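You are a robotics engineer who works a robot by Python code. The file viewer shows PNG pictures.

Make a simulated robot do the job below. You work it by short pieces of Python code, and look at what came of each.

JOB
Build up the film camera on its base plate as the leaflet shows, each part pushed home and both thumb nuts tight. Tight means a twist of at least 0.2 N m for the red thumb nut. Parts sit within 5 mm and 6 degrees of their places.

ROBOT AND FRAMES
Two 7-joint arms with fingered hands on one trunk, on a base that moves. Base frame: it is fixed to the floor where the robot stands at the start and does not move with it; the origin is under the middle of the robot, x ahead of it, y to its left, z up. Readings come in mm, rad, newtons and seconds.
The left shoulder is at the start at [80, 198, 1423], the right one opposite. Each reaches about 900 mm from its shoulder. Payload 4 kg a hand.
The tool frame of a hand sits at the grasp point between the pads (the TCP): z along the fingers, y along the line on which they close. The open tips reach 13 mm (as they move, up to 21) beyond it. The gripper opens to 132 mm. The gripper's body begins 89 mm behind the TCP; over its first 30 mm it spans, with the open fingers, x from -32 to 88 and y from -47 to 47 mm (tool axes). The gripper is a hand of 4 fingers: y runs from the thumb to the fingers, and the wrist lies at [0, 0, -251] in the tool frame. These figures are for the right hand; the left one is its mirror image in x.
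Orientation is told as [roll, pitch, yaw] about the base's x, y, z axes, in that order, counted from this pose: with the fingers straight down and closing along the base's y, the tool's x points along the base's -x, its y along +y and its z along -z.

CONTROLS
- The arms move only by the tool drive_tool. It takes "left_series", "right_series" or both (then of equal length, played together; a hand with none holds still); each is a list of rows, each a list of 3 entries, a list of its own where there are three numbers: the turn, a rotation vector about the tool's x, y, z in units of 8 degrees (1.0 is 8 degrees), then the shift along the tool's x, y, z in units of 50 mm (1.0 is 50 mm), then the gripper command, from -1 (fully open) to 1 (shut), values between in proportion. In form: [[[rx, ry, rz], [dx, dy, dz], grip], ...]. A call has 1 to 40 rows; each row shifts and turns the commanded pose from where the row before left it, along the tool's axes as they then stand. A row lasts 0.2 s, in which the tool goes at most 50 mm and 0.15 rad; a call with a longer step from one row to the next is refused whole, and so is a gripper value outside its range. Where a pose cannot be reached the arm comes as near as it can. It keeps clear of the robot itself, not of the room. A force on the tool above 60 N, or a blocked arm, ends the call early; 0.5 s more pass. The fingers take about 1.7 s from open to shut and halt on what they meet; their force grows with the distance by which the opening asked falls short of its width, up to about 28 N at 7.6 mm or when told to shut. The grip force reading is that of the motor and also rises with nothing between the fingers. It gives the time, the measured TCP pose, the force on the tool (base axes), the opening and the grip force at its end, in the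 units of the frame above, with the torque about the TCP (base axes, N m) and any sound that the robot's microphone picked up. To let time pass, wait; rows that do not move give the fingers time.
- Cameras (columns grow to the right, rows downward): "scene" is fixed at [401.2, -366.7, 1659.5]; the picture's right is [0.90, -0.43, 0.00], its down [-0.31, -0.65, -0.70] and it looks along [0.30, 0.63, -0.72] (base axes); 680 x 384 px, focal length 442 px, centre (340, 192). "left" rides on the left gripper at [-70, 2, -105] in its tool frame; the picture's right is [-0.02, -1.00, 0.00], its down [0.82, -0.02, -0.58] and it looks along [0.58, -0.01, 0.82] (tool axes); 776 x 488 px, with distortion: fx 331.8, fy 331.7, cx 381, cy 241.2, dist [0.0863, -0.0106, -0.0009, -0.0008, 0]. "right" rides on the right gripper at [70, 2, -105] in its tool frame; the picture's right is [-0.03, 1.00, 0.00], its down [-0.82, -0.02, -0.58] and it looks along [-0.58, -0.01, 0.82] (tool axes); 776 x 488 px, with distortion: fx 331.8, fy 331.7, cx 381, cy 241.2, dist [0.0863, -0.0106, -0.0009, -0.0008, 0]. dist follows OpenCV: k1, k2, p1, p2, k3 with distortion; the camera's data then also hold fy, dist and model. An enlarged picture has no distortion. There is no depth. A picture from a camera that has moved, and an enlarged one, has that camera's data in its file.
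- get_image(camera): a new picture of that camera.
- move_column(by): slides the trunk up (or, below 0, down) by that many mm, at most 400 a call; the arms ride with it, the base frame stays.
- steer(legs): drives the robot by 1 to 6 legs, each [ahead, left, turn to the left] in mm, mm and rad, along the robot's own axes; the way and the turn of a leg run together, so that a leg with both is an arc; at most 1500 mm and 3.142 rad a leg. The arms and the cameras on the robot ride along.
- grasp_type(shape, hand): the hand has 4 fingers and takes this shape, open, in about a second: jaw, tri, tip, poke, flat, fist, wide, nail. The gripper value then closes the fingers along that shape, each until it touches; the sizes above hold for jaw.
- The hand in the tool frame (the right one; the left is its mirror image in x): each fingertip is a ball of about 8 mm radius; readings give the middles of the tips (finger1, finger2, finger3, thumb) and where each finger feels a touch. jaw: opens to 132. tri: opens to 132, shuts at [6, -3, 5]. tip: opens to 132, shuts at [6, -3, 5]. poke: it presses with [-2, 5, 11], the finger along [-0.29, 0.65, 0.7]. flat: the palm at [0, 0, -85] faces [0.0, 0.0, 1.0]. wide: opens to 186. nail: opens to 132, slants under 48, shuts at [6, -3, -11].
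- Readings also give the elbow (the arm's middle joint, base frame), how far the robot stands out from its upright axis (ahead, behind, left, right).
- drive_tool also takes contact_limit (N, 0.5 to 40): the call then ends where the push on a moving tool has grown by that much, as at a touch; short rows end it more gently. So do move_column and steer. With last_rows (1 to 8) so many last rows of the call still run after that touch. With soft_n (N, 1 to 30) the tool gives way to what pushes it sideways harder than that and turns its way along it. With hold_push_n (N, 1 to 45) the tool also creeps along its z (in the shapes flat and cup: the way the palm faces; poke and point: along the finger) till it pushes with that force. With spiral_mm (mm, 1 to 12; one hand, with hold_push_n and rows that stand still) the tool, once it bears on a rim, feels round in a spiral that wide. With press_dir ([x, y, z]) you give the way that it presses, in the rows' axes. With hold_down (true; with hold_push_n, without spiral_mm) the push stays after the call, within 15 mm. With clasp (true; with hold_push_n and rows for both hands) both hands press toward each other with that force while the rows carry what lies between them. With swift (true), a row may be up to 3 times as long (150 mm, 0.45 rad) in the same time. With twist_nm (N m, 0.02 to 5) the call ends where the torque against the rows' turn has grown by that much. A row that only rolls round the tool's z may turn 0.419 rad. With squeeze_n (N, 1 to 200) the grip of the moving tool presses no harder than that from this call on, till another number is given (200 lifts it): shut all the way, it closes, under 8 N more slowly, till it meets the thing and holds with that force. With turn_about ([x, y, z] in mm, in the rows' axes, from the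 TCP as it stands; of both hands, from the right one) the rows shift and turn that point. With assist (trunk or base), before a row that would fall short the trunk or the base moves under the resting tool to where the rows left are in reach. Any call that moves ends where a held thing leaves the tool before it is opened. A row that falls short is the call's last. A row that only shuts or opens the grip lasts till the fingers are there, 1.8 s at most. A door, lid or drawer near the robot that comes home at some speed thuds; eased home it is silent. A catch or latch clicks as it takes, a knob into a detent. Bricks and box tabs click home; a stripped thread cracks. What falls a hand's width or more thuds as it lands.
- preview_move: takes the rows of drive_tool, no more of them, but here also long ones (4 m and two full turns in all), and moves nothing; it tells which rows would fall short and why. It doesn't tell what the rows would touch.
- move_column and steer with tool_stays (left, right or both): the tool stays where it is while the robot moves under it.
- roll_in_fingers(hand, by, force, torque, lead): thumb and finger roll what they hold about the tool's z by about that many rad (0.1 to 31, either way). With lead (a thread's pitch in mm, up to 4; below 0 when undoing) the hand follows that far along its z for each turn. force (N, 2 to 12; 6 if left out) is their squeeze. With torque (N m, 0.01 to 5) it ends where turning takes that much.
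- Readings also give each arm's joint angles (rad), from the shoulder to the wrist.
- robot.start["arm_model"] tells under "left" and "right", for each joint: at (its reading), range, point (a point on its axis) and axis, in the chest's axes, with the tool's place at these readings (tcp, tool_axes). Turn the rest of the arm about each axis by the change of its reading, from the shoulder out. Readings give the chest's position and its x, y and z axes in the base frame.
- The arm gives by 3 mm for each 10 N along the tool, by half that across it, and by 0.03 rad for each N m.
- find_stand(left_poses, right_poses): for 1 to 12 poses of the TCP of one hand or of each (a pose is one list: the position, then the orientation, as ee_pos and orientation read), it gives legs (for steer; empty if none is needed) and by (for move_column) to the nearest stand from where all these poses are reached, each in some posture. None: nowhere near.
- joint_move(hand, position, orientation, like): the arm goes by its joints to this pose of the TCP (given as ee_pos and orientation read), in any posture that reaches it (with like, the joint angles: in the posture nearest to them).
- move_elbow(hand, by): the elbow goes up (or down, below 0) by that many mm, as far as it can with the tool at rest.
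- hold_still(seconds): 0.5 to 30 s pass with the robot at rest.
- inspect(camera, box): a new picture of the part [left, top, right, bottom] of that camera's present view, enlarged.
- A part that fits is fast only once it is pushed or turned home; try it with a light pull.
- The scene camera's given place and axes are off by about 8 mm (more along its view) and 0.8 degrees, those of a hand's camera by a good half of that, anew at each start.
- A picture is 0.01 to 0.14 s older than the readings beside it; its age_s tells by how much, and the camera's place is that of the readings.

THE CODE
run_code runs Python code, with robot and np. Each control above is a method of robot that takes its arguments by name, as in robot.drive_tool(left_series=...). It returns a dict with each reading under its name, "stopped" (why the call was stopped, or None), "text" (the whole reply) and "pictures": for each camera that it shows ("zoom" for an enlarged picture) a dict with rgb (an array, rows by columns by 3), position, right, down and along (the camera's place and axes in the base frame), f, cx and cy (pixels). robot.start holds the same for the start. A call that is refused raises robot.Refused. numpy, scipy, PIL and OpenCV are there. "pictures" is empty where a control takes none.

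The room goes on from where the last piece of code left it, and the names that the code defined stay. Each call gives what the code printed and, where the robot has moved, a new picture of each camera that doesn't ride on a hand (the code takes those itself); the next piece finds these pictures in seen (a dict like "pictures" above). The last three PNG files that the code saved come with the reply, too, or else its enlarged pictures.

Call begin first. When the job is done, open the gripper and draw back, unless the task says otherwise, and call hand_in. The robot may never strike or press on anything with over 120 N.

Request:
begin()

```text
The code runs in /workdir/runs/start0.
t: 0.0
left_ee_pos: [363.1, 282.5, 988.0]
left_orientation: [-0.001, -0.001, 0.001]
left_force: [-0.1, 0.3, 0.0]
left_wrist_torque: [-0.03, -0.02, -0.03]
left_opening: 131.9
left_grasp_force: 0.0
left_shape: jaw
left_fingertips: [[-18.2, 73.6, 4.9], [17.2, 73.7, 5.8], [18.1, -74.3, 5.2], [-17.6, -73.2, 5.3]]
left_joint angles: [0.288, -0.723, 1.185, 1.475, 0.995, -2.515, 2.278]
left_elbow: [74.7, 196.7, 1161.7]
right_ee_pos: [387.5, -25.2, 988.0]
right_orientation: [-0.001, 0.002, 0.0]
right_force: [0.3, 0.0, -0.4]
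right_wrist_torque: [0.03, 0.0, 0.01]
right_opening: 131.8
right_grasp_force: 0.1
right_shape: jaw
right_fingertips: [[17.8, 74.1, 4.0], [-18.3, 73.6, 4.4], [-17.4, -73.6, 5.2], [17.9, -73.7, 5.4]]
right_joint angles: [-0.51, -0.321, 0.841, 1.508, 1.955, 2.744, 0.894]
right_elbow: [135.9, -167.2, 1135.7]
trunk travel left (down, up): [-833.0, 7.0]
robot x, y, heading: [-2.0, -2.3, 0.003]
stands out: [458.0, 275.0, 365.0, 300.0]
chest position: [1.3, -0.0, 1423.5]
chest axes: [[1.0, 0.0, -0.0012], [0.0, 1.0, -0.0005], [0.0012, 0.0005, 1.0]]
at 0 s; pictures: scene
```

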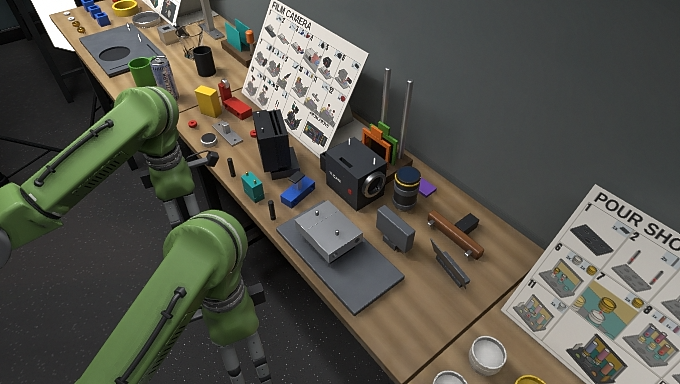

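```python
import numpy as np, json
from PIL import Image
print(robot.start.keys())
print(json.dumps(robot.start['arm_model'],default=str)[:3000])
r=robot.inspect(camera='scene',box=[235,0,375,160])
Image.fromarray(r['pictures']['zoom']['rgb']).save('a.png')
print(r['pictures']['zoom']['rgb'].shape)
r=robot.inspect(camera='scene',box=[170,60,350,230])
Image.fromarray(r['pictures']['zoom']['rgb']).save('b.png')
r=robot.inspect(camera='scene',box=[260,100,500,320])
Image.fromarray(r['pictures']['zoom']['rgb']).save('c.png')
print(r['text'])
```

```text
dict_keys(['stopped', 'text', 't', 'left_ee_pos', 'left_orientation', 'left_force', 'left_wrist_torque', 'left_opening', 'left_grasp_force', 'left_shape', 'left_fingertips', 'left_joint angles', 'left_elbow', 'right_ee_pos', 'right_orientation', 'right_force', 'right_wrist_torque', 'right_opening', 'right_grasp_force', 'right_shape', 'right_fingertips', 'right_joint angles', 'right_elbow', 'trunk travel left (down, up)', 'robot x, y, heading', 'stands out', 'chest position', 'chest axes', 'pictures', 'arm_model'])
{"left": {"at": [0.28885, -0.72274, 1.18421, 1.47533, 0.99519, -2.51484, 2.27731], "range": [[-1.8675, 1.8675], [-1.15192, 2.16421], [-0.45379, 1.65806], [0.03491, 2.56563], [-2.86234, 2.86234], [-2.86234, 2.86234], [-3.00197, 3.00197]], "point": [[78.2, 196.8, 100.4], [78.3, 196.8, 0.3], [-28.0, 165.3, -125.8], [74.8, 195.8, -260.0], [174.5, 225.4, -258.5], [360.1, 280.6, -184.0], [360.3, 280.7, -254.0]], "axis": [[-0.0012, -0.0005, 1.0], [0.2848, -0.9586, -0.0001], [0.2848, -0.9586, -0.0001], [0.2848, -0.9586, -0.0001], [-0.8946, -0.2657, -0.3592], [-0.5633, -0.6591, 0.4982], [-0.0018, -0.0014, 1.0]], "slides": [false, false, false, false, false, false, false], "tcp": [360.6, 280.9, -435.3], "tool_axes": [[-1.0,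 0.0004, -0.0018], [0.0004, 1.0, 0.0014], [0.0018, 0.0014, -1.0]]}, "right": {"at": [-0.50999, -0.32079, 0.84125, 1.50762, 1.95425, 2.74366, 0.89343], "range": [[-1.8675, 1.8675], [-1.15192, 2.16421], [-0.45379, 1.65806], [0.03491, 2.56563], [-2.86234, 2.86234], [-2.86234, 2.86234], [-3.00197, 3.00197]], "point": [[78.2, -198.3, 100.2], [78.3, -198.2, 0.1], [32.3, -224.0, -159.3], [132.6, -167.9, -287.0], [222.9, -117.4, -276.0], [385.3, -26.5, -184.2], [385.4, -26.5, -254.2]], "axis": [[0.0012, 0.0005, -1.0], [0.4882, -0.8727, 0.0001], [0.4882, -0.8727, 0.0001], [0.4882, -0.8727, 0.0001], [0.7825, 0.4378, 0.4426], [0.5435, 0.6752, -0.4988], [0.0015, 0.0009, -1.0]], "slides": [false, false, false, false, false, false, false], "tcp": [385.7, -26.3, -435.6], "tool_axes": [[-1.0, 0.0001, -0.0015], [0.0002, 1.0, 0.0009], [0.0015, 0.0009, -1.0]]}}
(384, 680, 3)
1.75 times; it has an f, cx and cy of its own
at 0 s; pictures: a.png, b.png, c.png
```

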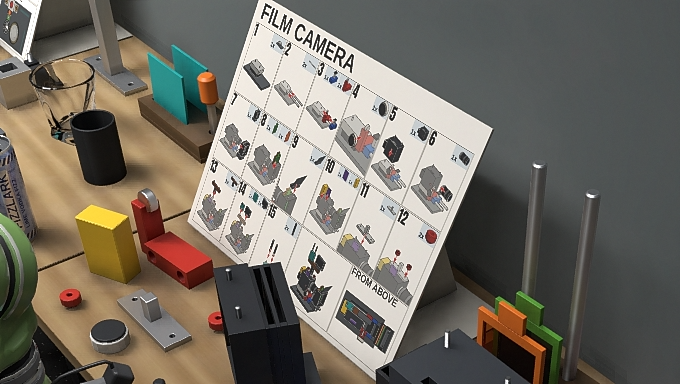

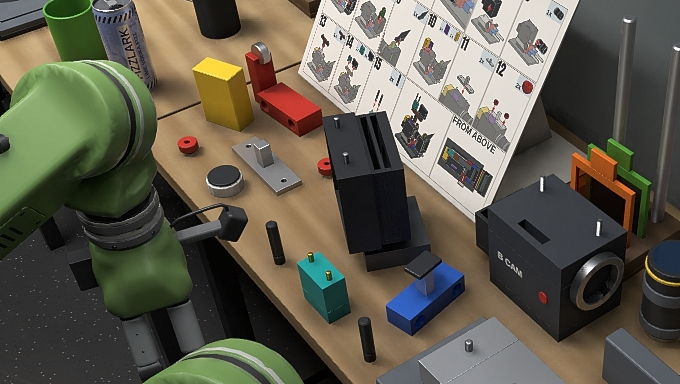

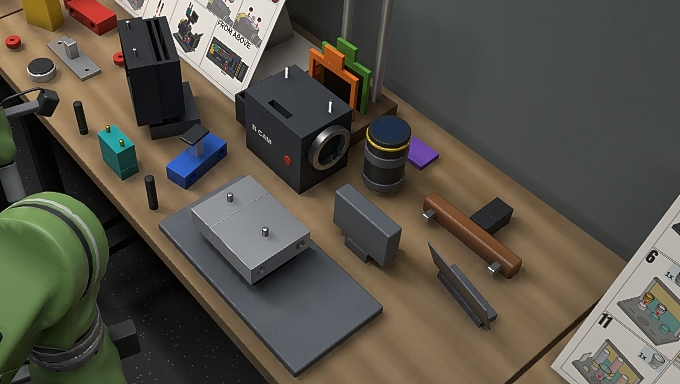

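```python
def zoom(cam,box,name=None):
    r=robot.inspect(camera=cam,box=[int(b) for b in box])
    p=r['pictures']['zoom']
    if name: Image.fromarray(p['rgb']).save(name)
    return p
import cv2
def mos(ps,name,cols=2):
    ims=[p['rgb'] if isinstance(p,dict) else p for p in ps]
    h=max(i.shape[0] for i in ims); w=max(i.shape[1] for i in ims)
    rows=(len(ims)+cols-1)//cols
    o=np.zeros((rows*h,cols*w,3),np.uint8)
    for k,i in enumerate(ims):
        o[(k//cols)*h:(k//cols)*h+i.shape[0],(k%cols)*w:(k%cols)*w+i.shape[1]]=i
    Image.fromarray(o).save(name)
a=zoom('scene',[250,5,363,69]);b=zoom('scene',[235,45,348,109]);c=zoom('scene',[245,90,358,154]);d=zoom('scene',[270,45,383,109])
for n,p in zip('abc',(a,b,c)):
    Image.fromarray(p['rgb']).resize((1360,768),Image.LANCZOS).save(n+'.png')
```

```text
at 0 s; pictures: a.png, b.png, c.png
```

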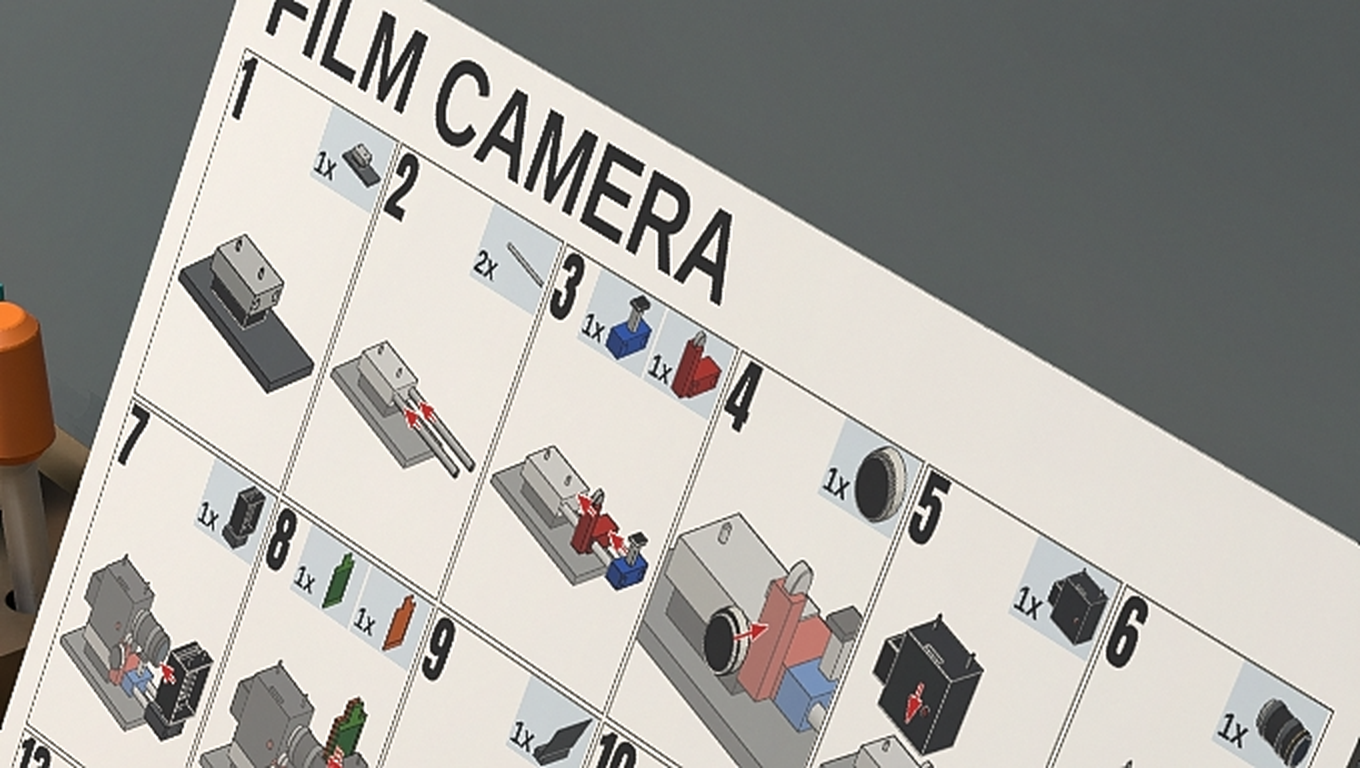

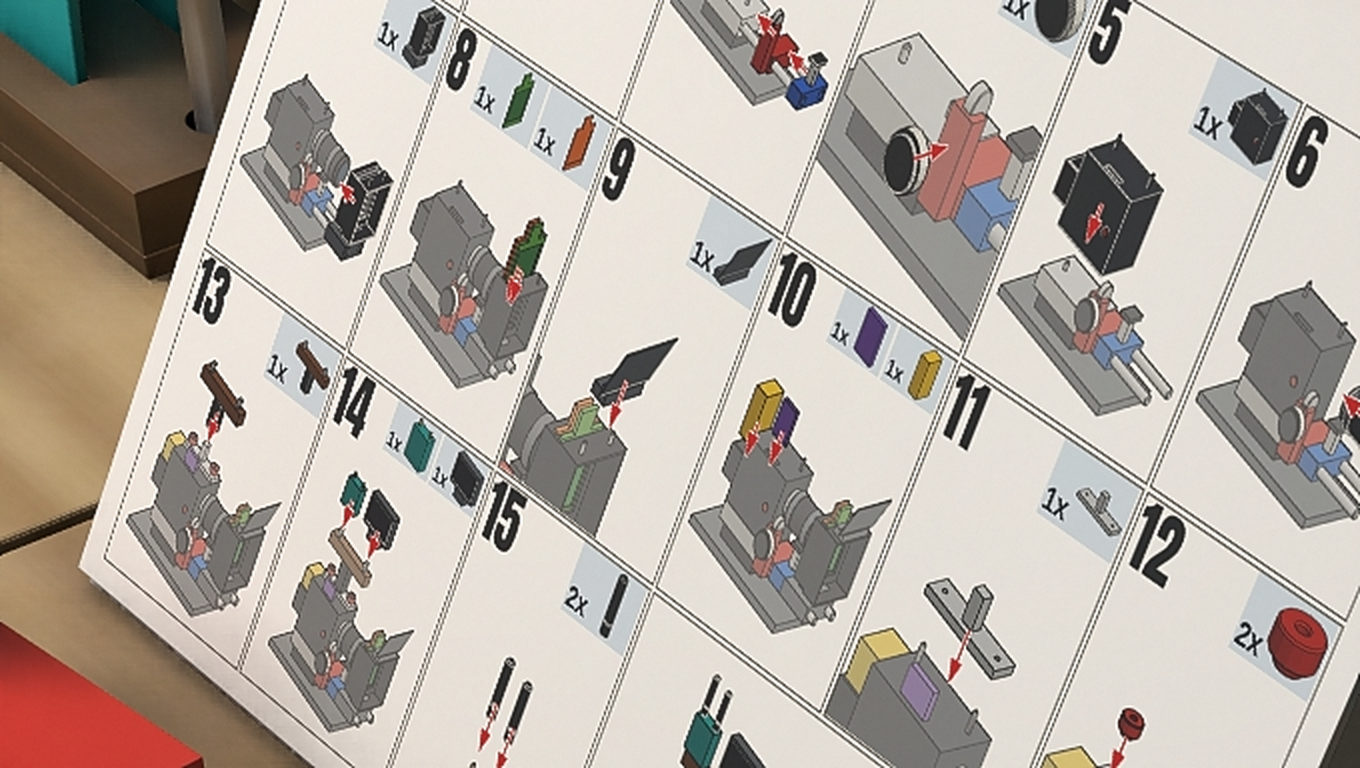

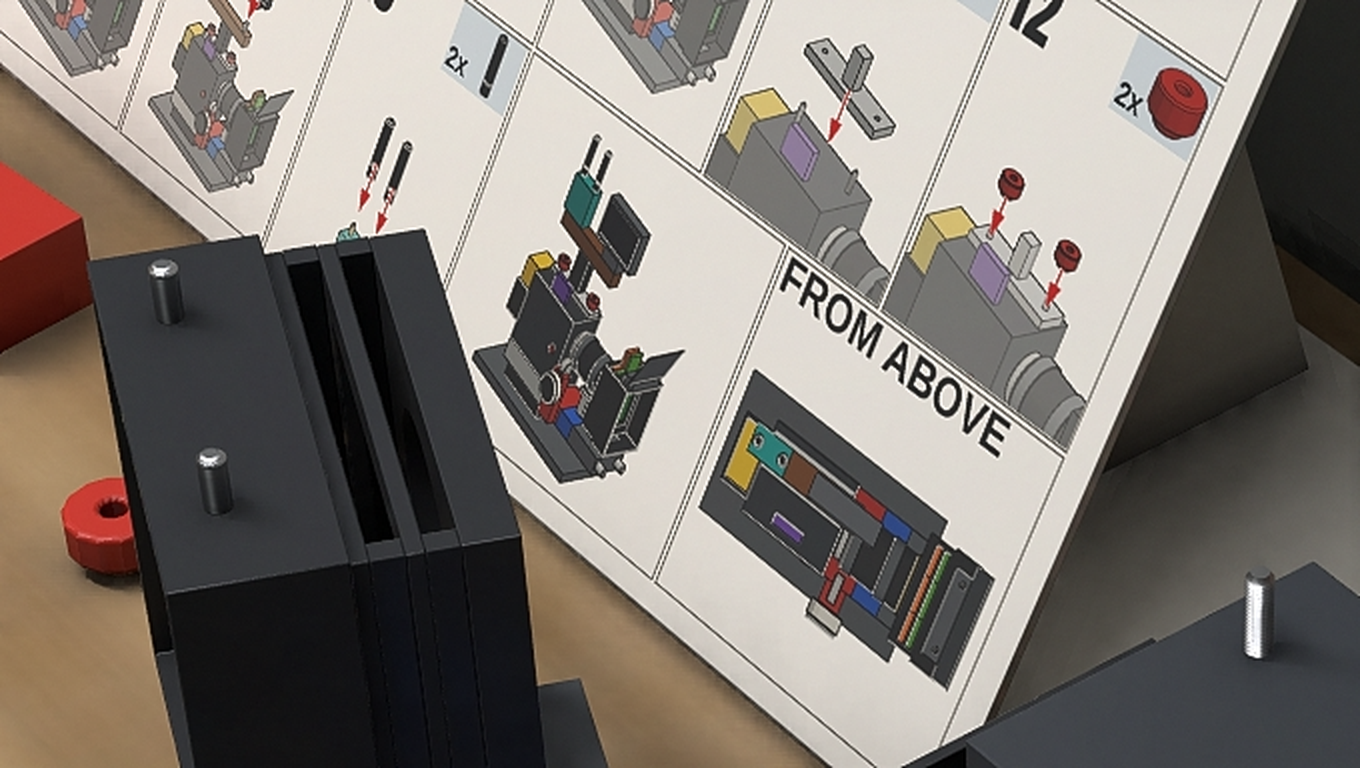

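```python
from scipy.spatial.transform import Rotation as Rot
def img(cam,name=None):
    r=robot.get_image(camera=cam); p=r['pictures'][cam]
    if name: Image.fromarray(p['rgb']).save(name)
    return p
l=img('left','a.png'); r=img('right','b.png')
print({k:v for k,v in l.items() if k!='rgb'})
print({k:v for k,v in r.items() if k!='rgb'})
s=img('scene'); print({k:v for k,v in s.items() if k!='rgb'})
```

```text
{'position': array([ 432.6,  284.5, 1092.1]), 'right': array([ 2.500e-02, -9.997e-01,  4.000e-04]), 'down': array([-0.8164, -0.0202,  0.5771]), 'along': array([-0.5769, -0.0147, -0.8166]), 'f': 331.8, 'cx': 381.0, 'cy': 241.2, 'fy': 331.7, 'dist': array([ 0.0863, -0.0106, -0.0009, -0.0008,  0.    ]), 'model': 'radial', 'age_s': 0.1}
{'position': array([ 319.8,  -24.2, 1091.6]), 'right': array([ 2.570e-02,  9.997e-01, -7.000e-04]), 'down': array([ 0.8169, -0.0206,  0.5764]), 'along': array([ 0.5762, -0.0154, -0.8171]), 'f': 331.8, 'cx': 381.0, 'cy': 241.2, 'fy': 331.7, 'dist': array([ 0.0863, -0.0106, -0.0009, -0.0008,  0.    ]), 'model': 'radial', 'age_s': 0.105}
{'position': array([ 401.2, -366.7, 1659.5]), 'right': array([ 0.9032, -0.4293,  0.    ]), 'down': array([-0.3085, -0.649 , -0.6955]), 'along': array([ 0.2986,  0.6281, -0.7186]), 'f': 441.8, 'cx': 340.0, 'cy': 192.0, 'age_s': 0.121}
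at 0 s; pictures: a.png, b.png
```

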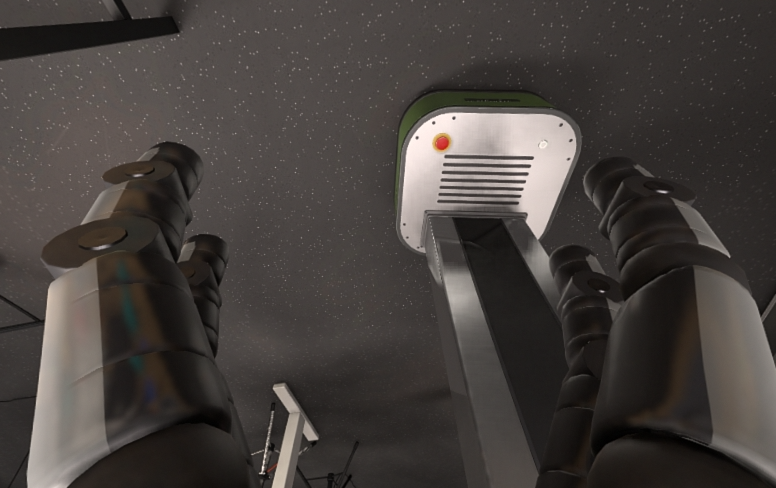

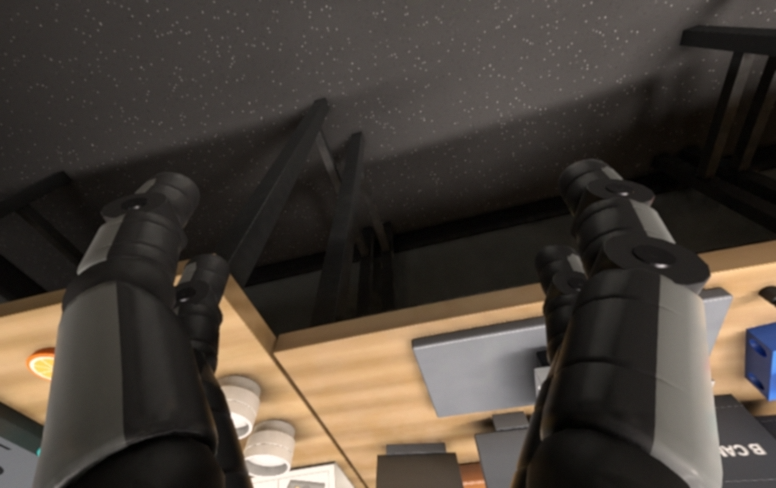

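```python
def ray(p,uv):
    u,v=uv
    if 'dist' in p and p.get('dist') is not None:
        K=np.array([[p['f'],0,p['cx']],[0,p.get('fy',p['f']),p['cy']],[0,0,1]])
        xy=cv2.undistortPoints(np.array([[[u,v]]],float),K,np.array(p['dist'],float))[0,0]
    else:
        xy=np.array([(u-p['cx'])/p['f'],(v-p['cy'])/p.get('fy',p['f'])])
    d=xy[0]*np.array(p['right'])+xy[1]*np.array(p['down'])+np.array(p['along'])
    return np.array(p['position'],float),d/np.linalg.norm(d)
def onz(p,uv,z):
    o,d=ray(p,uv); return o+d*(z-o[2])/d[2]
def onplane(p,uv,pt,n):
    o,d=ray(p,uv); return o+d*np.dot(np.array(pt)-o,n)/np.dot(d,n)
def tri(*obs):
    A=np.zeros((3,3));b=np.zeros(3);rs=[]
    for p,uv in obs:
        o,d=ray(p,uv);M=np.eye(3)-np.outer(d,d);A+=M;b+=M@o;rs.append((M,o))
    x=np.linalg.solve(A,b)
    return x,[round(float(np.linalg.norm(M@(x-o))),2) for M,o in rs]
def proj(p,X):
    X=np.atleast_2d(np.array(X,float))-np.array(p['position'])
    c=np.stack([X@np.array(p['right']),X@np.array(p['down']),X@np.array(p['along'])],1)
    x=c[:,0]/c[:,2];y=c[:,1]/c[:,2]
    if p.get('dist') is not None:
        k1,k2,p1,p2,k3=p['dist'];r2=x*x+y*y;f=1+k1*r2+k2*r2**2+k3*r2**3
        x,y=x*f+2*p1*x*y+p2*(r2+2*x*x),y*f+p1*(r2+2*y*y)+2*p2*x*y
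    return np.stack([p['cx']+p['f']*x,p['cy']+p.get('fy',p['f'])*y],1)
np.set_printoptions(precision=2,suppress=True,linewidth=160)
print(tri((r,(412,340)),(s,(354,311))))
print(tri((r,(437,416)),(s,(404,276))))
print(tri((r,(274,351)),(s,(402,383))))
S0=s
for n,uv in dict(yellow=(210,114),red=(235,112),nut1=(193,125),knob=(209,141),bar=(228,135),ant1=(232,176),teal=(253,197),ant2=(272,219),blue=(297,198),matte=(280,172),body=(355,195),lens=(405,204),mon=(397,244),flag=(450,272),handle=(458,245),purple=(427,188),rods=(395,160),leafL=(240,88),leafR=(322,160),e1=(402,383),e2=(180,130),b1=(545,250)).items():
    print(n,onz(s,uv,860))
```

```text
(array([610.5 ,   7.96, 868.67]), [8.69, 8.69])
(array([741.98,  37.51, 874.43]), [3.68, 3.68])
(array([ 626.81, -145.33,  862.99]), [3.74, 3.74])
yellow [518.34 799.39 860.  ]
red [589.8  776.78 860.  ]
nut1 [459.7  766.93 860.  ]
knob [484.37 673.28 860.  ]
bar [540.33 676.64 860.  ]
ant1 [503.79 505.6  860.  ]
teal [530.24 409.49 860.  ]
ant2 [549.03 320.83 860.  ]
blue [627.97 359.25 860.  ]
matte [622.16 466.16 860.  ]
body [762.83 306.57 860.  ]
lens [859.88 226.63 860.  ]
mon [779.56 129.03 860.  ]
flag [843.88  15.46 860.  ]
handle [902.44  67.51 860.  ]
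purple [939.12 250.   860.  ]
rods [919.73 377.09 860.  ]
leafL [641.51 898.44 860.  ]
leafR [741.17 461.96 860.  ]
e1 [ 630.22 -141.37  860.  ]
e2 [420.25 759.37 860.  ]
b1 [1069.69  -27.42  860.  ]
at 0 s; pictures: none, as the robot has not moved
```

```python
import time
R0=np.diag([-1.,1,-1])
def ori2R(o): return Rot.from_euler('xyz',o).as_matrix()@R0
def R2ori(R): return Rot.from_matrix(R@R0.T).as_euler('xyz')
ST={'r':robot.start}
def upd(r):
    if 'right_ee_pos' in r: ST['r']=r
    return r
def pose(h):
    r=ST['r']; return np.array(r[h+'_ee_pos'],float),ori2R(r[h+'_orientation'])
GR={'left':-1.,'right':-1.}
def mkrows(p0,R_0,p1,R1,g,step=40,rstep=0.12,n=None):
    rv=Rot.from_matrix(R_0.T@R1).as_rotvec()
    d=np.array(p1,float)-p0
    if n is None: n=max(1,int(np.ceil(np.linalg.norm(d)/step-1e-9)),int(np.ceil(np.linalg.norm(rv)/rstep-1e-9)))
    rows=[];R=R_0
    for i in range(n):
        rows.append([list(map(float,rv/n/np.radians(8))),list(map(float,R.T@d/n/50)),float(g)])
        R=R@Rot.from_rotvec(rv/n).as_matrix()
    return rows
p,R=pose('right')
pv=robot.preview_move(right_series=mkrows(p,R,p+[0,-100,200],R,-1))
print(pv)
print(robot.get_image(camera='left').keys())
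```

```text
{'stopped': None, 'text': 'right hand would fall short: row 4, 5, 6 (row 4: joint 3, 6 at its end (1 is at the shoulder); short by 37.0 mm and 0.0 rad; no clear posture reaches the last pose from here; it does with the base -200.0 mm ahead and 0.0 to the left; it does with the tool turned by [0.367, -0.367, 0.0] rad about the base axes; with assist the robot looks for a place from which the rows are in reach)\nright fingertips at the last pose, as now bent (base frame): [[368.0, -52.0, 1182.0], [404.0, -52.0, 1182.0], [404.0, -200.0, 1182.0], [368.0, -200.0, 1182.0]]', 'right hand would fall short': 'row 4, 5, 6 (row 4: joint 3, 6 at its end (1 is at the shoulder); short by 37.0 mm and 0.0 rad; no clear posture reaches the last pose from here; it does with the base -200.0 mm ahead and 0.0 to the left; it does with the tool turned by [0.367, -0.367, 0.0] rad about the base axes; with assist the robot looks for a place from which the rows are in reach)', 'right fingertips at the last pose, as now bent (base frame)': [[368.0, -52.0, 1182.0], [404.0, -52.0, 1182.0], [404.0, -200.0, 1182.0], [368.0, -200.0, 1182.0]], 'pictures': {}}
dict_keys(['stopped', 'text', 'taken', 'pictures'])
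at 0 s; pictures: scene
```

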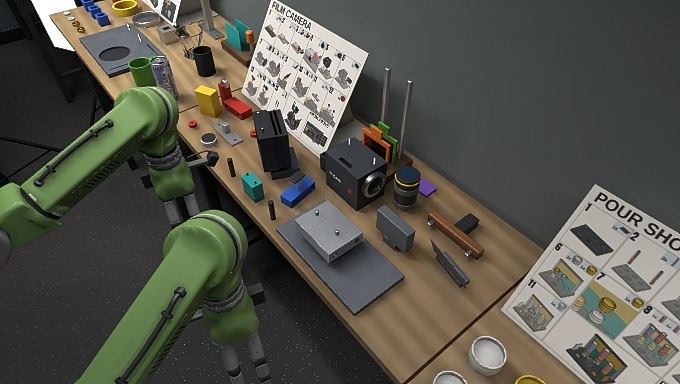

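```python
AM=robot.start['arm_model']
def rod(ax,th):
    K=np.array([[0,-ax[2],ax[1]],[ax[2],0,-ax[0]],[-ax[1],ax[0],0]]);return np.eye(3)+np.sin(th)*K+(1-np.cos(th))*K@K
ARM={h:dict(at=np.array(AM[h]['at']),rng=np.array(AM[h]['range']),pt=np.array(AM[h]['point']),ax=np.array(AM[h]['axis'])/np.linalg.norm(np.array(AM[h]['axis']),axis=1)[:,None],tcp=np.array(AM[h]['tcp']),Rt=Rot.from_matrix(np.array(AM[h]['tool_axes']).T).as_matrix()) for h in ('left','right')}
def fk(h,q):
    A=ARM[h];R=np.eye(3);t=np.zeros(3);pts=[];axs=[]
    for i in range(7):
        pts.append(R@A['pt'][i]+t);axs.append(R@A['ax'][i])
        Ri=rod(A['ax'][i],q[i]-A['at'][i]);ti=A['pt'][i]-Ri@A['pt'][i]
        t=R@ti+t;R=R@Ri
    return R@A['tcp']+t,R@A['Rt'],np.array(pts),np.array(axs)
def chest():
    r=ST['r'];return np.array(r['chest position'],float),Rot.from_matrix(np.array(r['chest axes']).T).as_matrix()
def ik(h,p,R,q0,ch=None,it=80):
    c,Rc=ch if ch is not None else chest()
    p=Rc.T@(np.array(p)-c);R=Rc.T@R;q=np.array(q0,float);rng=ARM[h]['rng']
    for k in range(it):
        t,Rt,pts,axs=fk(h,q)
        e=np.r_[(p-t)/250,Rot.from_matrix(R@Rt.T).as_rotvec()]
        if np.linalg.norm(e)<1e-3: break
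        J=np.vstack([np.cross(axs,t-pts).T/250,axs.T])
        w=np.ones(7)
        for _ in range(2):
            Jw=J*w;dq=w*(Jw.T@np.linalg.solve(Jw@Jw.T+0.003*np.eye(6),e))
            w=np.where(((q<=rng[:,0]+0.031)&(dq<0))|((q>=rng[:,1]-0.031)&(dq>0)),0,w)
        m=np.abs(dq).max()
        if m>0.4:dq*=0.4/m
        q=np.clip(q+dq,rng[:,0]+0.03,rng[:,1]-0.03)
    return q,np.linalg.norm(e)
rs=np.random.RandomState(0)
def iks(h,p,R,ch=None,n=16):
    rng=ARM[h]['rng'];out=[]
    for k in range(n):
        q0=rng[:,0]+rs.rand(7)*(rng[:,1]-rng[:,0])
        q0[0]=np.clip(q0[0],-0.9,0.9)
        q,e=ik(h,p,R,q0,ch)
        if e<2e-3: out.append(q)
    return out
def margin(h,q):
    rng=ARM[h]['rng'];return np.minimum(q-rng[:,0],rng[:,1]-q)
def qnow(h): return np.array(ST['r'][h+'_joint angles'])
for h in ('left','right'):
    t,Rt,pts,axs=fk(h,qnow(h));c,Rc=chest();print(Rc@t+c,pose(h)[0])
ch=(np.array([0,0,1423.]),np.eye(3))
for z in (900,1000,1100,1200):
    print(z,[ (x,len(iks('right',[x,-198,z],R0,ch,6))) for x in (300,400,500,600,650,700)])
```

```text
[361.48 280.53 987.77] [363.1 282.5 988. ]
[386.24 -26.37 987.39] [387.5 -25.2 988. ]
900 [(300, 3), (400, 4), (500, 5), (600, 5), (650, 4), (700, 0)]
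1000 [(300, 1), (400, 6), (500, 4), (600, 4), (650, 3), (700, 4)]
1100 [(300, 0), (400, 0), (500, 3), (600, 5), (650, 3), (700, 4)]
1200 [(300, 0), (400, 0), (500, 0), (600, 4), (650, 3), (700, 2)]
at 0 s; pictures: none, as the robot has not moved
```

```python
def Rz(a): return rod([0,0,1],a)
def Ry(a): return rod([0,1,0],a)
def Rx(a): return rod([1,0,0],a)
D=np.radians
def RT(yaw,tilt=0,spin=0): return Rz(D(yaw))@Ry(-D(tilt))@R0@Rz(D(spin))
def show(h,r=None):
    r=r or ST['r']
    print(h,'t',r['t'],'p',np.array(r[h+'_ee_pos']),'o',np.degrees(r[h+'_orientation']).round(1),'F',r[h+'_force'],'T',r[h+'_wrist_torque'],'op',r[h+'_opening'],'gf',r[h+'_grasp_force'],'q',np.round(r[h+'_joint angles'],2),'el',r[h+'_elbow'],'STOP' if r['stopped'] else '',r['stopped'] or '')
KNOWN=set(robot.start.keys())
def extra(r):
    e={k:v for k,v in r.items() if k not in KNOWN}
    if e: print('   extra:',e)
def drive(h,rows,quiet=False,**kw):
    r=upd(robot.drive_tool(**{h+'_series':rows},**kw))
    GR[h]=rows[-1][2]
    if not quiet or r['stopped']: show(h);extra(r)
    return r
def goto(h,p1,R1=None,g=None,step=40,rstep=0.12,n=None,check=True,quiet=False,**kw):
    p,R=pose(h)
    if R1 is None:R1=R
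    if g is None:g=GR[h]
    rows=mkrows(p,R,p1,R1,g,step,rstep,n)
    if check:
        pv=robot.preview_move(**{h+'_series':rows})
        if 'fall short' in pv['text']:
            raise RuntimeError(pv['text'])
    return drive(h,rows,quiet,**kw)
r=goto('left',[520,300,1180],RT(10,35))
print(r['text'])
r=goto('right',[560,-150,1180],RT(10,35))
print(r['pictures'].keys())
img('left','a.png');img('right','b.png')
```

```text
left t 2.5 p [ 517.1  300.1 1177.3] o [  0.1 -34.7  10. ] F [0.1, -0.2, 0.5] T [0.02, 0.05, 0.02] op 131.9 gf 0.2 q [ 0.26 -0.47  1.3   1.57  0.85 -2.25  2.32] el [152.3, 216.1, 1181.8]  
   extra: {"left joints allow a turn about the tool's z of": [5.76, -0.698]}
t: 2.5
left_ee_pos: [517.1, 300.1, 1177.3]
left_orientation: [0.002, -0.606, 0.174]
left_force: [0.1, -0.2, 0.5]
left_wrist_torque: [0.02, 0.05, 0.02]
left_opening: 131.9
left_grasp_force: 0.2
left_shape: jaw
left_fingertips: [[-18.2, 73.6, 4.9], [17.2, 73.7, 5.8], [18.1, -74.3, 5.2], [-17.6, -73.2, 5.3]]
left_joint angles: [0.255, -0.473, 1.3, 1.573, 0.852, -2.248, 2.32]
left_elbow: [152.3, 216.1, 1181.8]
right_ee_pos: [387.2, -25.1, 987.9]
right_orientation: [-0.001, 0.002, 0.0]
right_force: [0.0, -0.2, 0.0]
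right_wrist_torque: [-0.01, 0.03, 0.01]
right_opening: 131.8
right_grasp_force: 0.1
right_shape: jaw
right_fingertips: [[17.8, 74.1, 4.0], [-18.3, 73.6, 4.4], [-17.4, -73.6, 5.2], [17.9, -73.7, 5.4]]
right_joint angles: [-0.511, -0.328, 0.859, 1.501, 1.943, 2.756, 0.883]
right_elbow: [133.2, -166.7, 1135.5]
left joints allow a turn about the tool's z of: [5.76, -0.698]
trunk travel left (down, up): [-833.0, 7.0]
robot x, y, heading: [-2.0, -2.3, 0.003]
stands out: [560.0, 275.0, 387.0, 301.0]
chest position: [2.5, 0.7, 1420.5]
chest axes: [[1.0, 0.0, -0.0015], [0.0, 1.0, -0.0005], [0.0015, 0.0005, 1.0]]
right t 5.2 p [ 560.4 -150.9 1181.2] o [ -0.1 -34.9  10.1] F [-0.2, -0.4, -0.7] T [-0.01, 0.01, 0.05] op 131.8 gf 0.1 q [-0.06 -0.16  0.96  1.67  2.32  2.37  0.61] el [199.3, -191.0, 1170.2]  
   extra: {"right joints allow a turn about the tool's z of": [2.618, -3.84]}
dict_keys([])
at 5 s; pictures: scene, a.png, b.png
```

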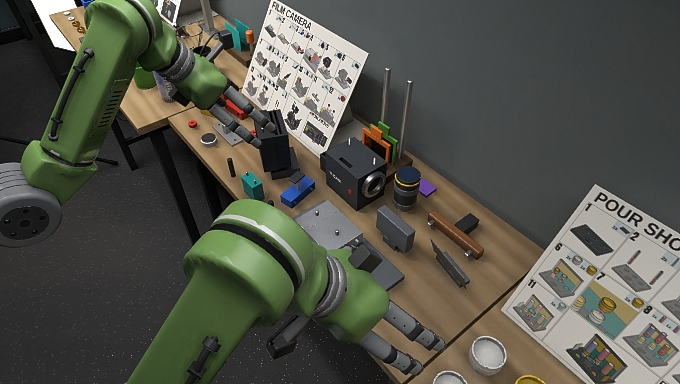

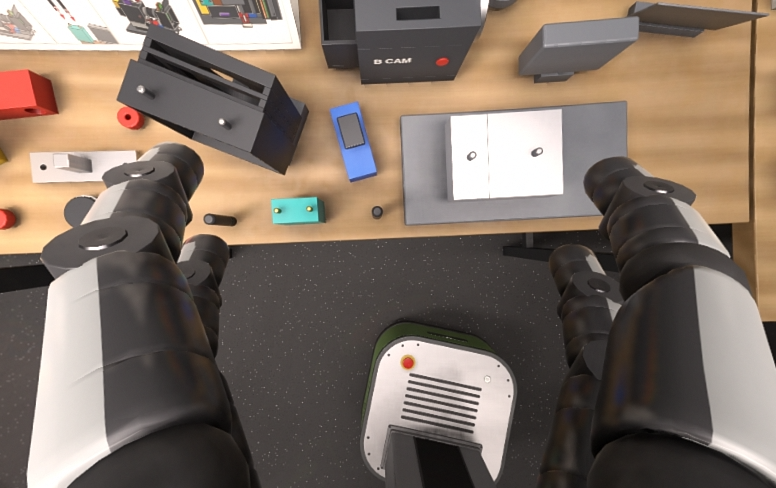

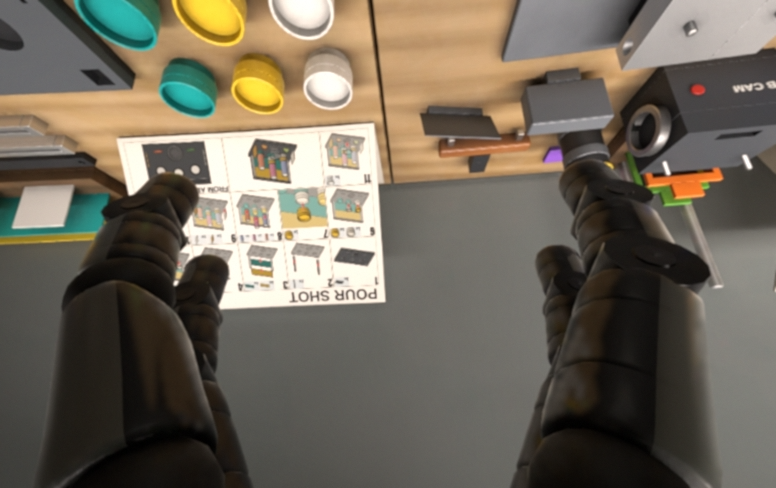

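```python
L1=img('left')
for uv in [(260,244),(500,233),(745,222)]: print(onz(L1,uv,860))
for uv in [(505,250),(505,258),(550,258),(20,280)]: print('floor',onz(L1,uv,0),onz(L1,uv,50))
print(tri((L1,(627,101)),(S0,(404,276))),tri((L1,(407,223)),(S0,(277,229))),tri((L1,(537,152)),(S0,(333,231))))
for i in range(3):
    r=upd(robot.hold_still(seconds=0.5));show('left');print(r['chest position'],r['robot x, y, heading'])
```

```text
[477.74 451.03 860.  ]
[552.86 142.89 860.  ]
[ 622.73 -147.37  860.  ]
floor [ 564.44 -196.03    0.  ] [ 562.55 -176.95   50.  ]
floor [ 533.81 -202.09    0.  ] [ 533.1  -182.78   50.  ]
floor [ 566.94 -369.52    0.  ] [ 564.96 -343.79   50.  ]
floor [ 117.21 1534.81    0.  ] [ 132.49 1487.46   50.  ]
(array([737.3 ,  36.48, 883.15]), [2.05, 2.05]) (array([543.01, 267.85, 883.36]), [2.03, 2.03]) (array([633.94, 156.35, 953.17]), [0.04, 0.04])
left t 5.7 p [ 517.   299.8 1177.5] o [  0.2 -34.7  10. ] F [-0.8, 0.9, -0.3] T [0.0, -0.03, -0.02] op 131.9 gf 0.0 q [ 0.26 -0.43  1.21  1.63  0.87 -2.27  2.33] el [151.8, 218.4, 1182.2]  
[2.0, 1.3, 1428.1] [-2.0, -2.3, 0.003]
left t 6.2 p [ 517.   299.8 1177.6] o [  0.2 -34.7  10. ] F [-0.4, -0.2, -0.3] T [0.01, -0.03, 0.01] op 131.9 gf 0.1 q [ 0.26 -0.43  1.21  1.63  0.87 -2.27  2.33] el [151.8, 218.4, 1182.2]  
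[1.9, 1.3, 1428.1] [-2.0, -2.3, 0.003]
left t 6.7 p [ 517.1  299.8 1177.5] o [  0.2 -34.7  10. ] F [0.2, -0.4, -0.5] T [0.0, 0.01, 0.01] op 131.9 gf 0.1 q [ 0.26 -0.43  1.21  1.63  0.87 -2.27  2.33] el [151.8, 218.4, 1182.2]  
[2.0, 1.3, 1428.1] [-2.0, -2.3, 0.003]
at 7 s; pictures: scene
```

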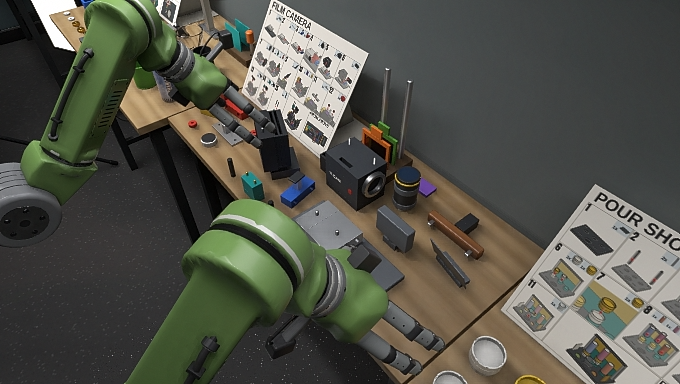

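```python
TH=13.6
A_=Rz(D(TH))
def W(a,b,z): return A_@np.array([a,b,z],float)
def T(p): return A_.T@np.array(p,float)
def basepos(): 
    x,y,h=ST['r']['robot x, y, heading'];return np.r_[T([x,y,0])[:2],np.degrees(h)-TH]
def steer(legs,**kw):
    r=upd(robot.steer(legs=legs,**kw));print('base',basepos(),r['stopped'],'chest',T(r['chest position']));return r
steer([[0,0,D(TH)],[120,0,0]])
show('left');show('right')
L2=img('left','a.png')
for n,X in dict(c1=[737.3,36.48,883.15],c2=[543.01,267.85,883.36],pin=[633.94,156.35,953.17]).items(): print(n,proj(L2,X))
```

```text
base [123.3   -1.95  -0.08] None chest [ 124.92   -1.21 1428.4 ]
left t 9.6 p [ 553.   439.6 1177.4] o [  0.2 -34.6  23.2] F [-0.1, 0.8, 0.1] T [-0.03, 0.0, 0.0] op 131.9 gf 0.0 q [ 0.25 -0.43  1.21  1.64  0.87 -2.27  2.34] el [213.9, 274.3, 1181.1]  
right t 9.6 p [ 698.4   12.  1179.5] o [  0.2 -35.1  23.4] F [-0.9, 0.1, -0.3] T [0.01, 0.01, 0.02] op 131.8 gf 0.1 q [-0.06 -0.16  0.95  1.68  2.32  2.37  0.61] el [352.4, -110.9, 1172.4]  
c1 [[751.91 234.93]]
c2 [[499.61 299.89]]
pin [[666.54 278.57]]
at 10 s; pictures: scene, a.png
```

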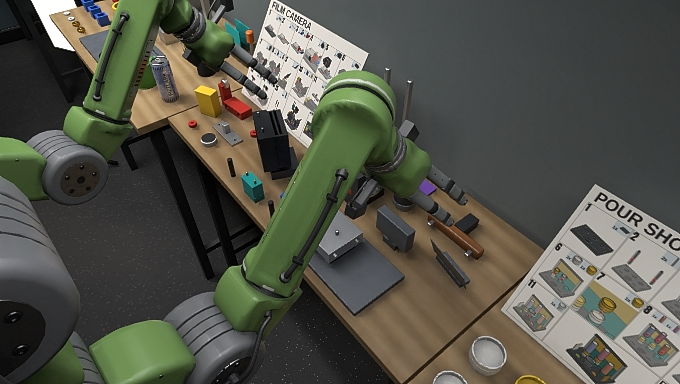

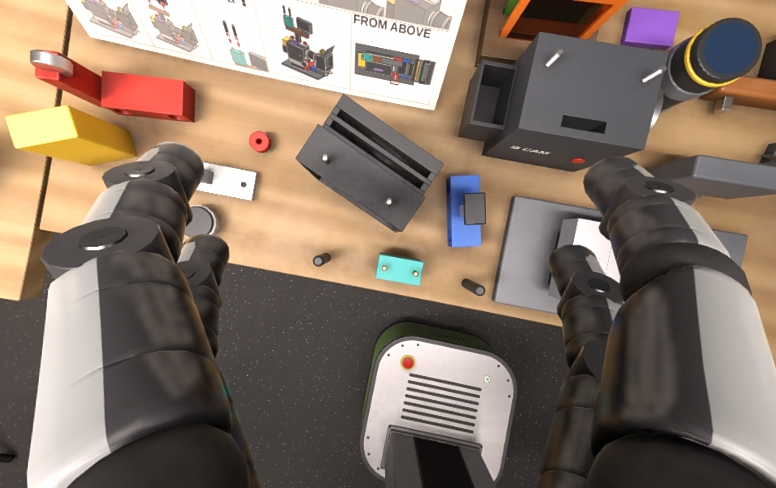

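```python
def pose(h):
    r=ST['r']; return T(r[h+'_ee_pos']),A_.T@ori2R(r[h+'_orientation'])
def chest():
    r=ST['r'];return T(r['chest position']),A_.T@Rot.from_matrix(np.array(r['chest axes']).T).as_matrix()
def tdesc(R):
    return 'z'+str(R[:,2].round(3).tolist())+' y'+str(R[:,1].round(3).tolist())
def force(h): return T(ST['r'][h+'_force'])
def show(h,r=None):
    r=r or ST['r'];R=A_.T@ori2R(r[h+'_orientation'])
    print(h[0].upper(),'t',r['t'],'p',T(r[h+'_ee_pos']).round(1),tdesc(R),'F',T(r[h+'_force']).round(1),'M',T(r[h+'_wrist_torque']),'op',r[h+'_opening'],'gf',r[h+'_grasp_force'],'q',np.round(r[h+'_joint angles'],2),'el',T(r[h+'_elbow']).round(0),('STOP '+str(r['stopped'])) if r['stopped'] else '')
def extra(r):
    e={k:v for k,v in r.items() if k not in KNOWN and 'joints allow' not in k}
    if e: print('   extra:',e)
CAL={c:(np.eye(3),np.zeros(3)) for c in ('left','right','scene')}
def conv(p,cam):
    q=dict(p);q['cam']=cam
    q['raw']=(T(p['position']),A_.T@np.array([p['right'],p['down'],p['along']]).T)
    if cam!='scene': q['tool']=pose(cam)
    return recal(q)
def recal(q):
    c,R=q['raw'];dR,dt=CAL[q['cam']]
    q['position']=c+R@dt;R2=R@dR
    q['right'],q['down'],q['along']=R2.T
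    return q
def img(cam,name=None):
    r=robot.get_image(camera=cam); p=conv(r['pictures'][cam],cam)
    if name: Image.fromarray(p['rgb']).save(name)
    return p
def zoom(cam,box,name=None):
    r=robot.inspect(camera=cam,box=[int(round(b)) for b in box])
    p=conv(r['pictures']['zoom'],cam)
    if name: Image.fromarray(p['rgb']).save(name)
    return p
S0=conv(S0,'scene')
print(onz(S0,(240,88),870),onz(S0,(322,160),870))
goto('left',[640,450,1180],RT(0,90))
L3=img('left','a.png')
z=zoom('left',[200,0,500,190],'b.png')
print({k:v for k,v in z.items() if k!='rgb'},z['rgb'].shape);print(L3['along'])
```

```text
[828.14 707.73 870.  ] [822.44 265.66 870.  ]
L t 11.8 p [ 637.8  450.1 1178.9] z[1.0, -0.0, 0.004] y[0.0, 1.0, -0.008] F [ 0.2 -0.5  0.2] M [0.05 0.03 0.  ] op 131.9 gf 0.0 q [ 0.94 -0.29  0.45  1.76  1.64 -1.15  0.74] el [ 211.  208. 1107.] 
{'position': array([ 533.61,  453.54, 1248.3 ]), 'right': array([-0.  , -1.  ,  0.03]), 'down': array([-0.57, -0.03, -0.82]), 'along': array([ 0.82, -0.02, -0.57]), 'f': 876.2, 'cx': 465.4, 'cy': 615.1, 'age_s': 0.123, 'cam': 'left', 'raw': (array([ 533.61,  453.54, 1248.3 ]), array([[-0.  , -0.57,  0.82],
       [-1.  , -0.03, -0.02],
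       [ 0.03, -0.82, -0.57]])), 'tool': (array([ 637.83,  450.14, 1178.9 ]), array([[ 0.  ,  0.  ,  1.  ],
       [-0.01,  1.  , -0.  ],
       [-1.  , -0.01,  0.  ]]))} (487, 776, 3)
[ 0.82 -0.02 -0.57]
at 12 s; pictures: scene, a.png, b.png
```

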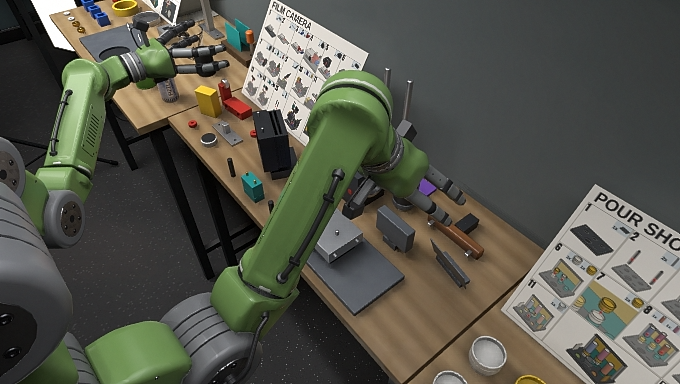

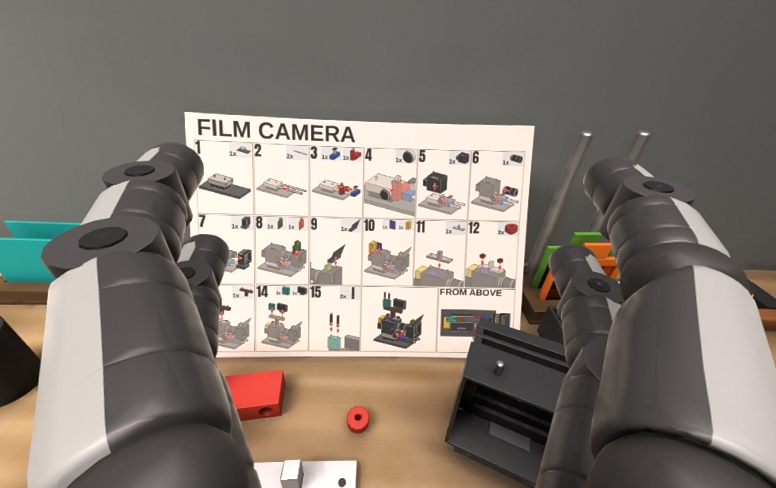

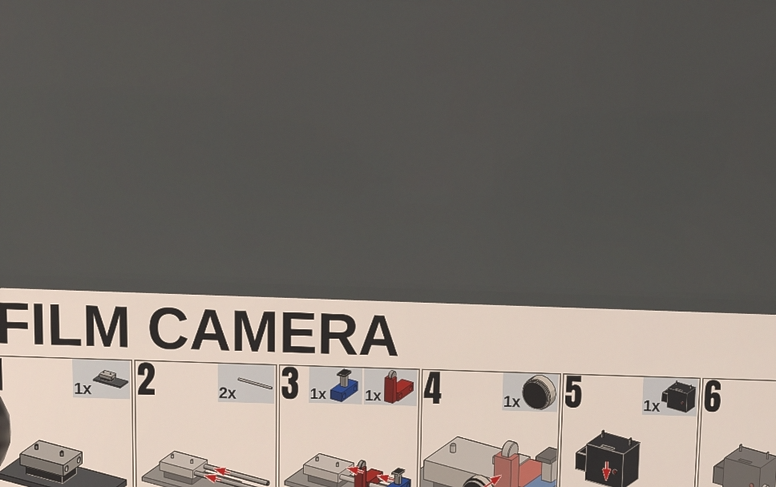

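```python
goto('left',[640,480,1180],RT(0,90))
L4=img('left')
def big(p,name,s=2):
    im=Image.fromarray(p['rgb']);im.resize((int(im.width*s),int(im.height*s)),Image.LANCZOS).save(name)
big(zoom('left',[215,138,340,216]),'a.png')
big(zoom('left',[325,140,450,218]),'b.png')
big(zoom('left',[435,142,560,220]),'c.png')
```

```text
L t 13.2 p [ 642.2  479.  1182.1] z[1.0, -0.0, 0.0] y[0.0, 1.0, 0.005] F [-0.2  0.  -1. ] M [ 0.   -0.03  0.  ] op 131.9 gf 0.1 q [ 0.98 -0.21  0.45  1.69  1.67 -1.2   0.75] el [ 222.  234. 1112.]
at 13 s; pictures: scene, a.png, b.png, c.png
```

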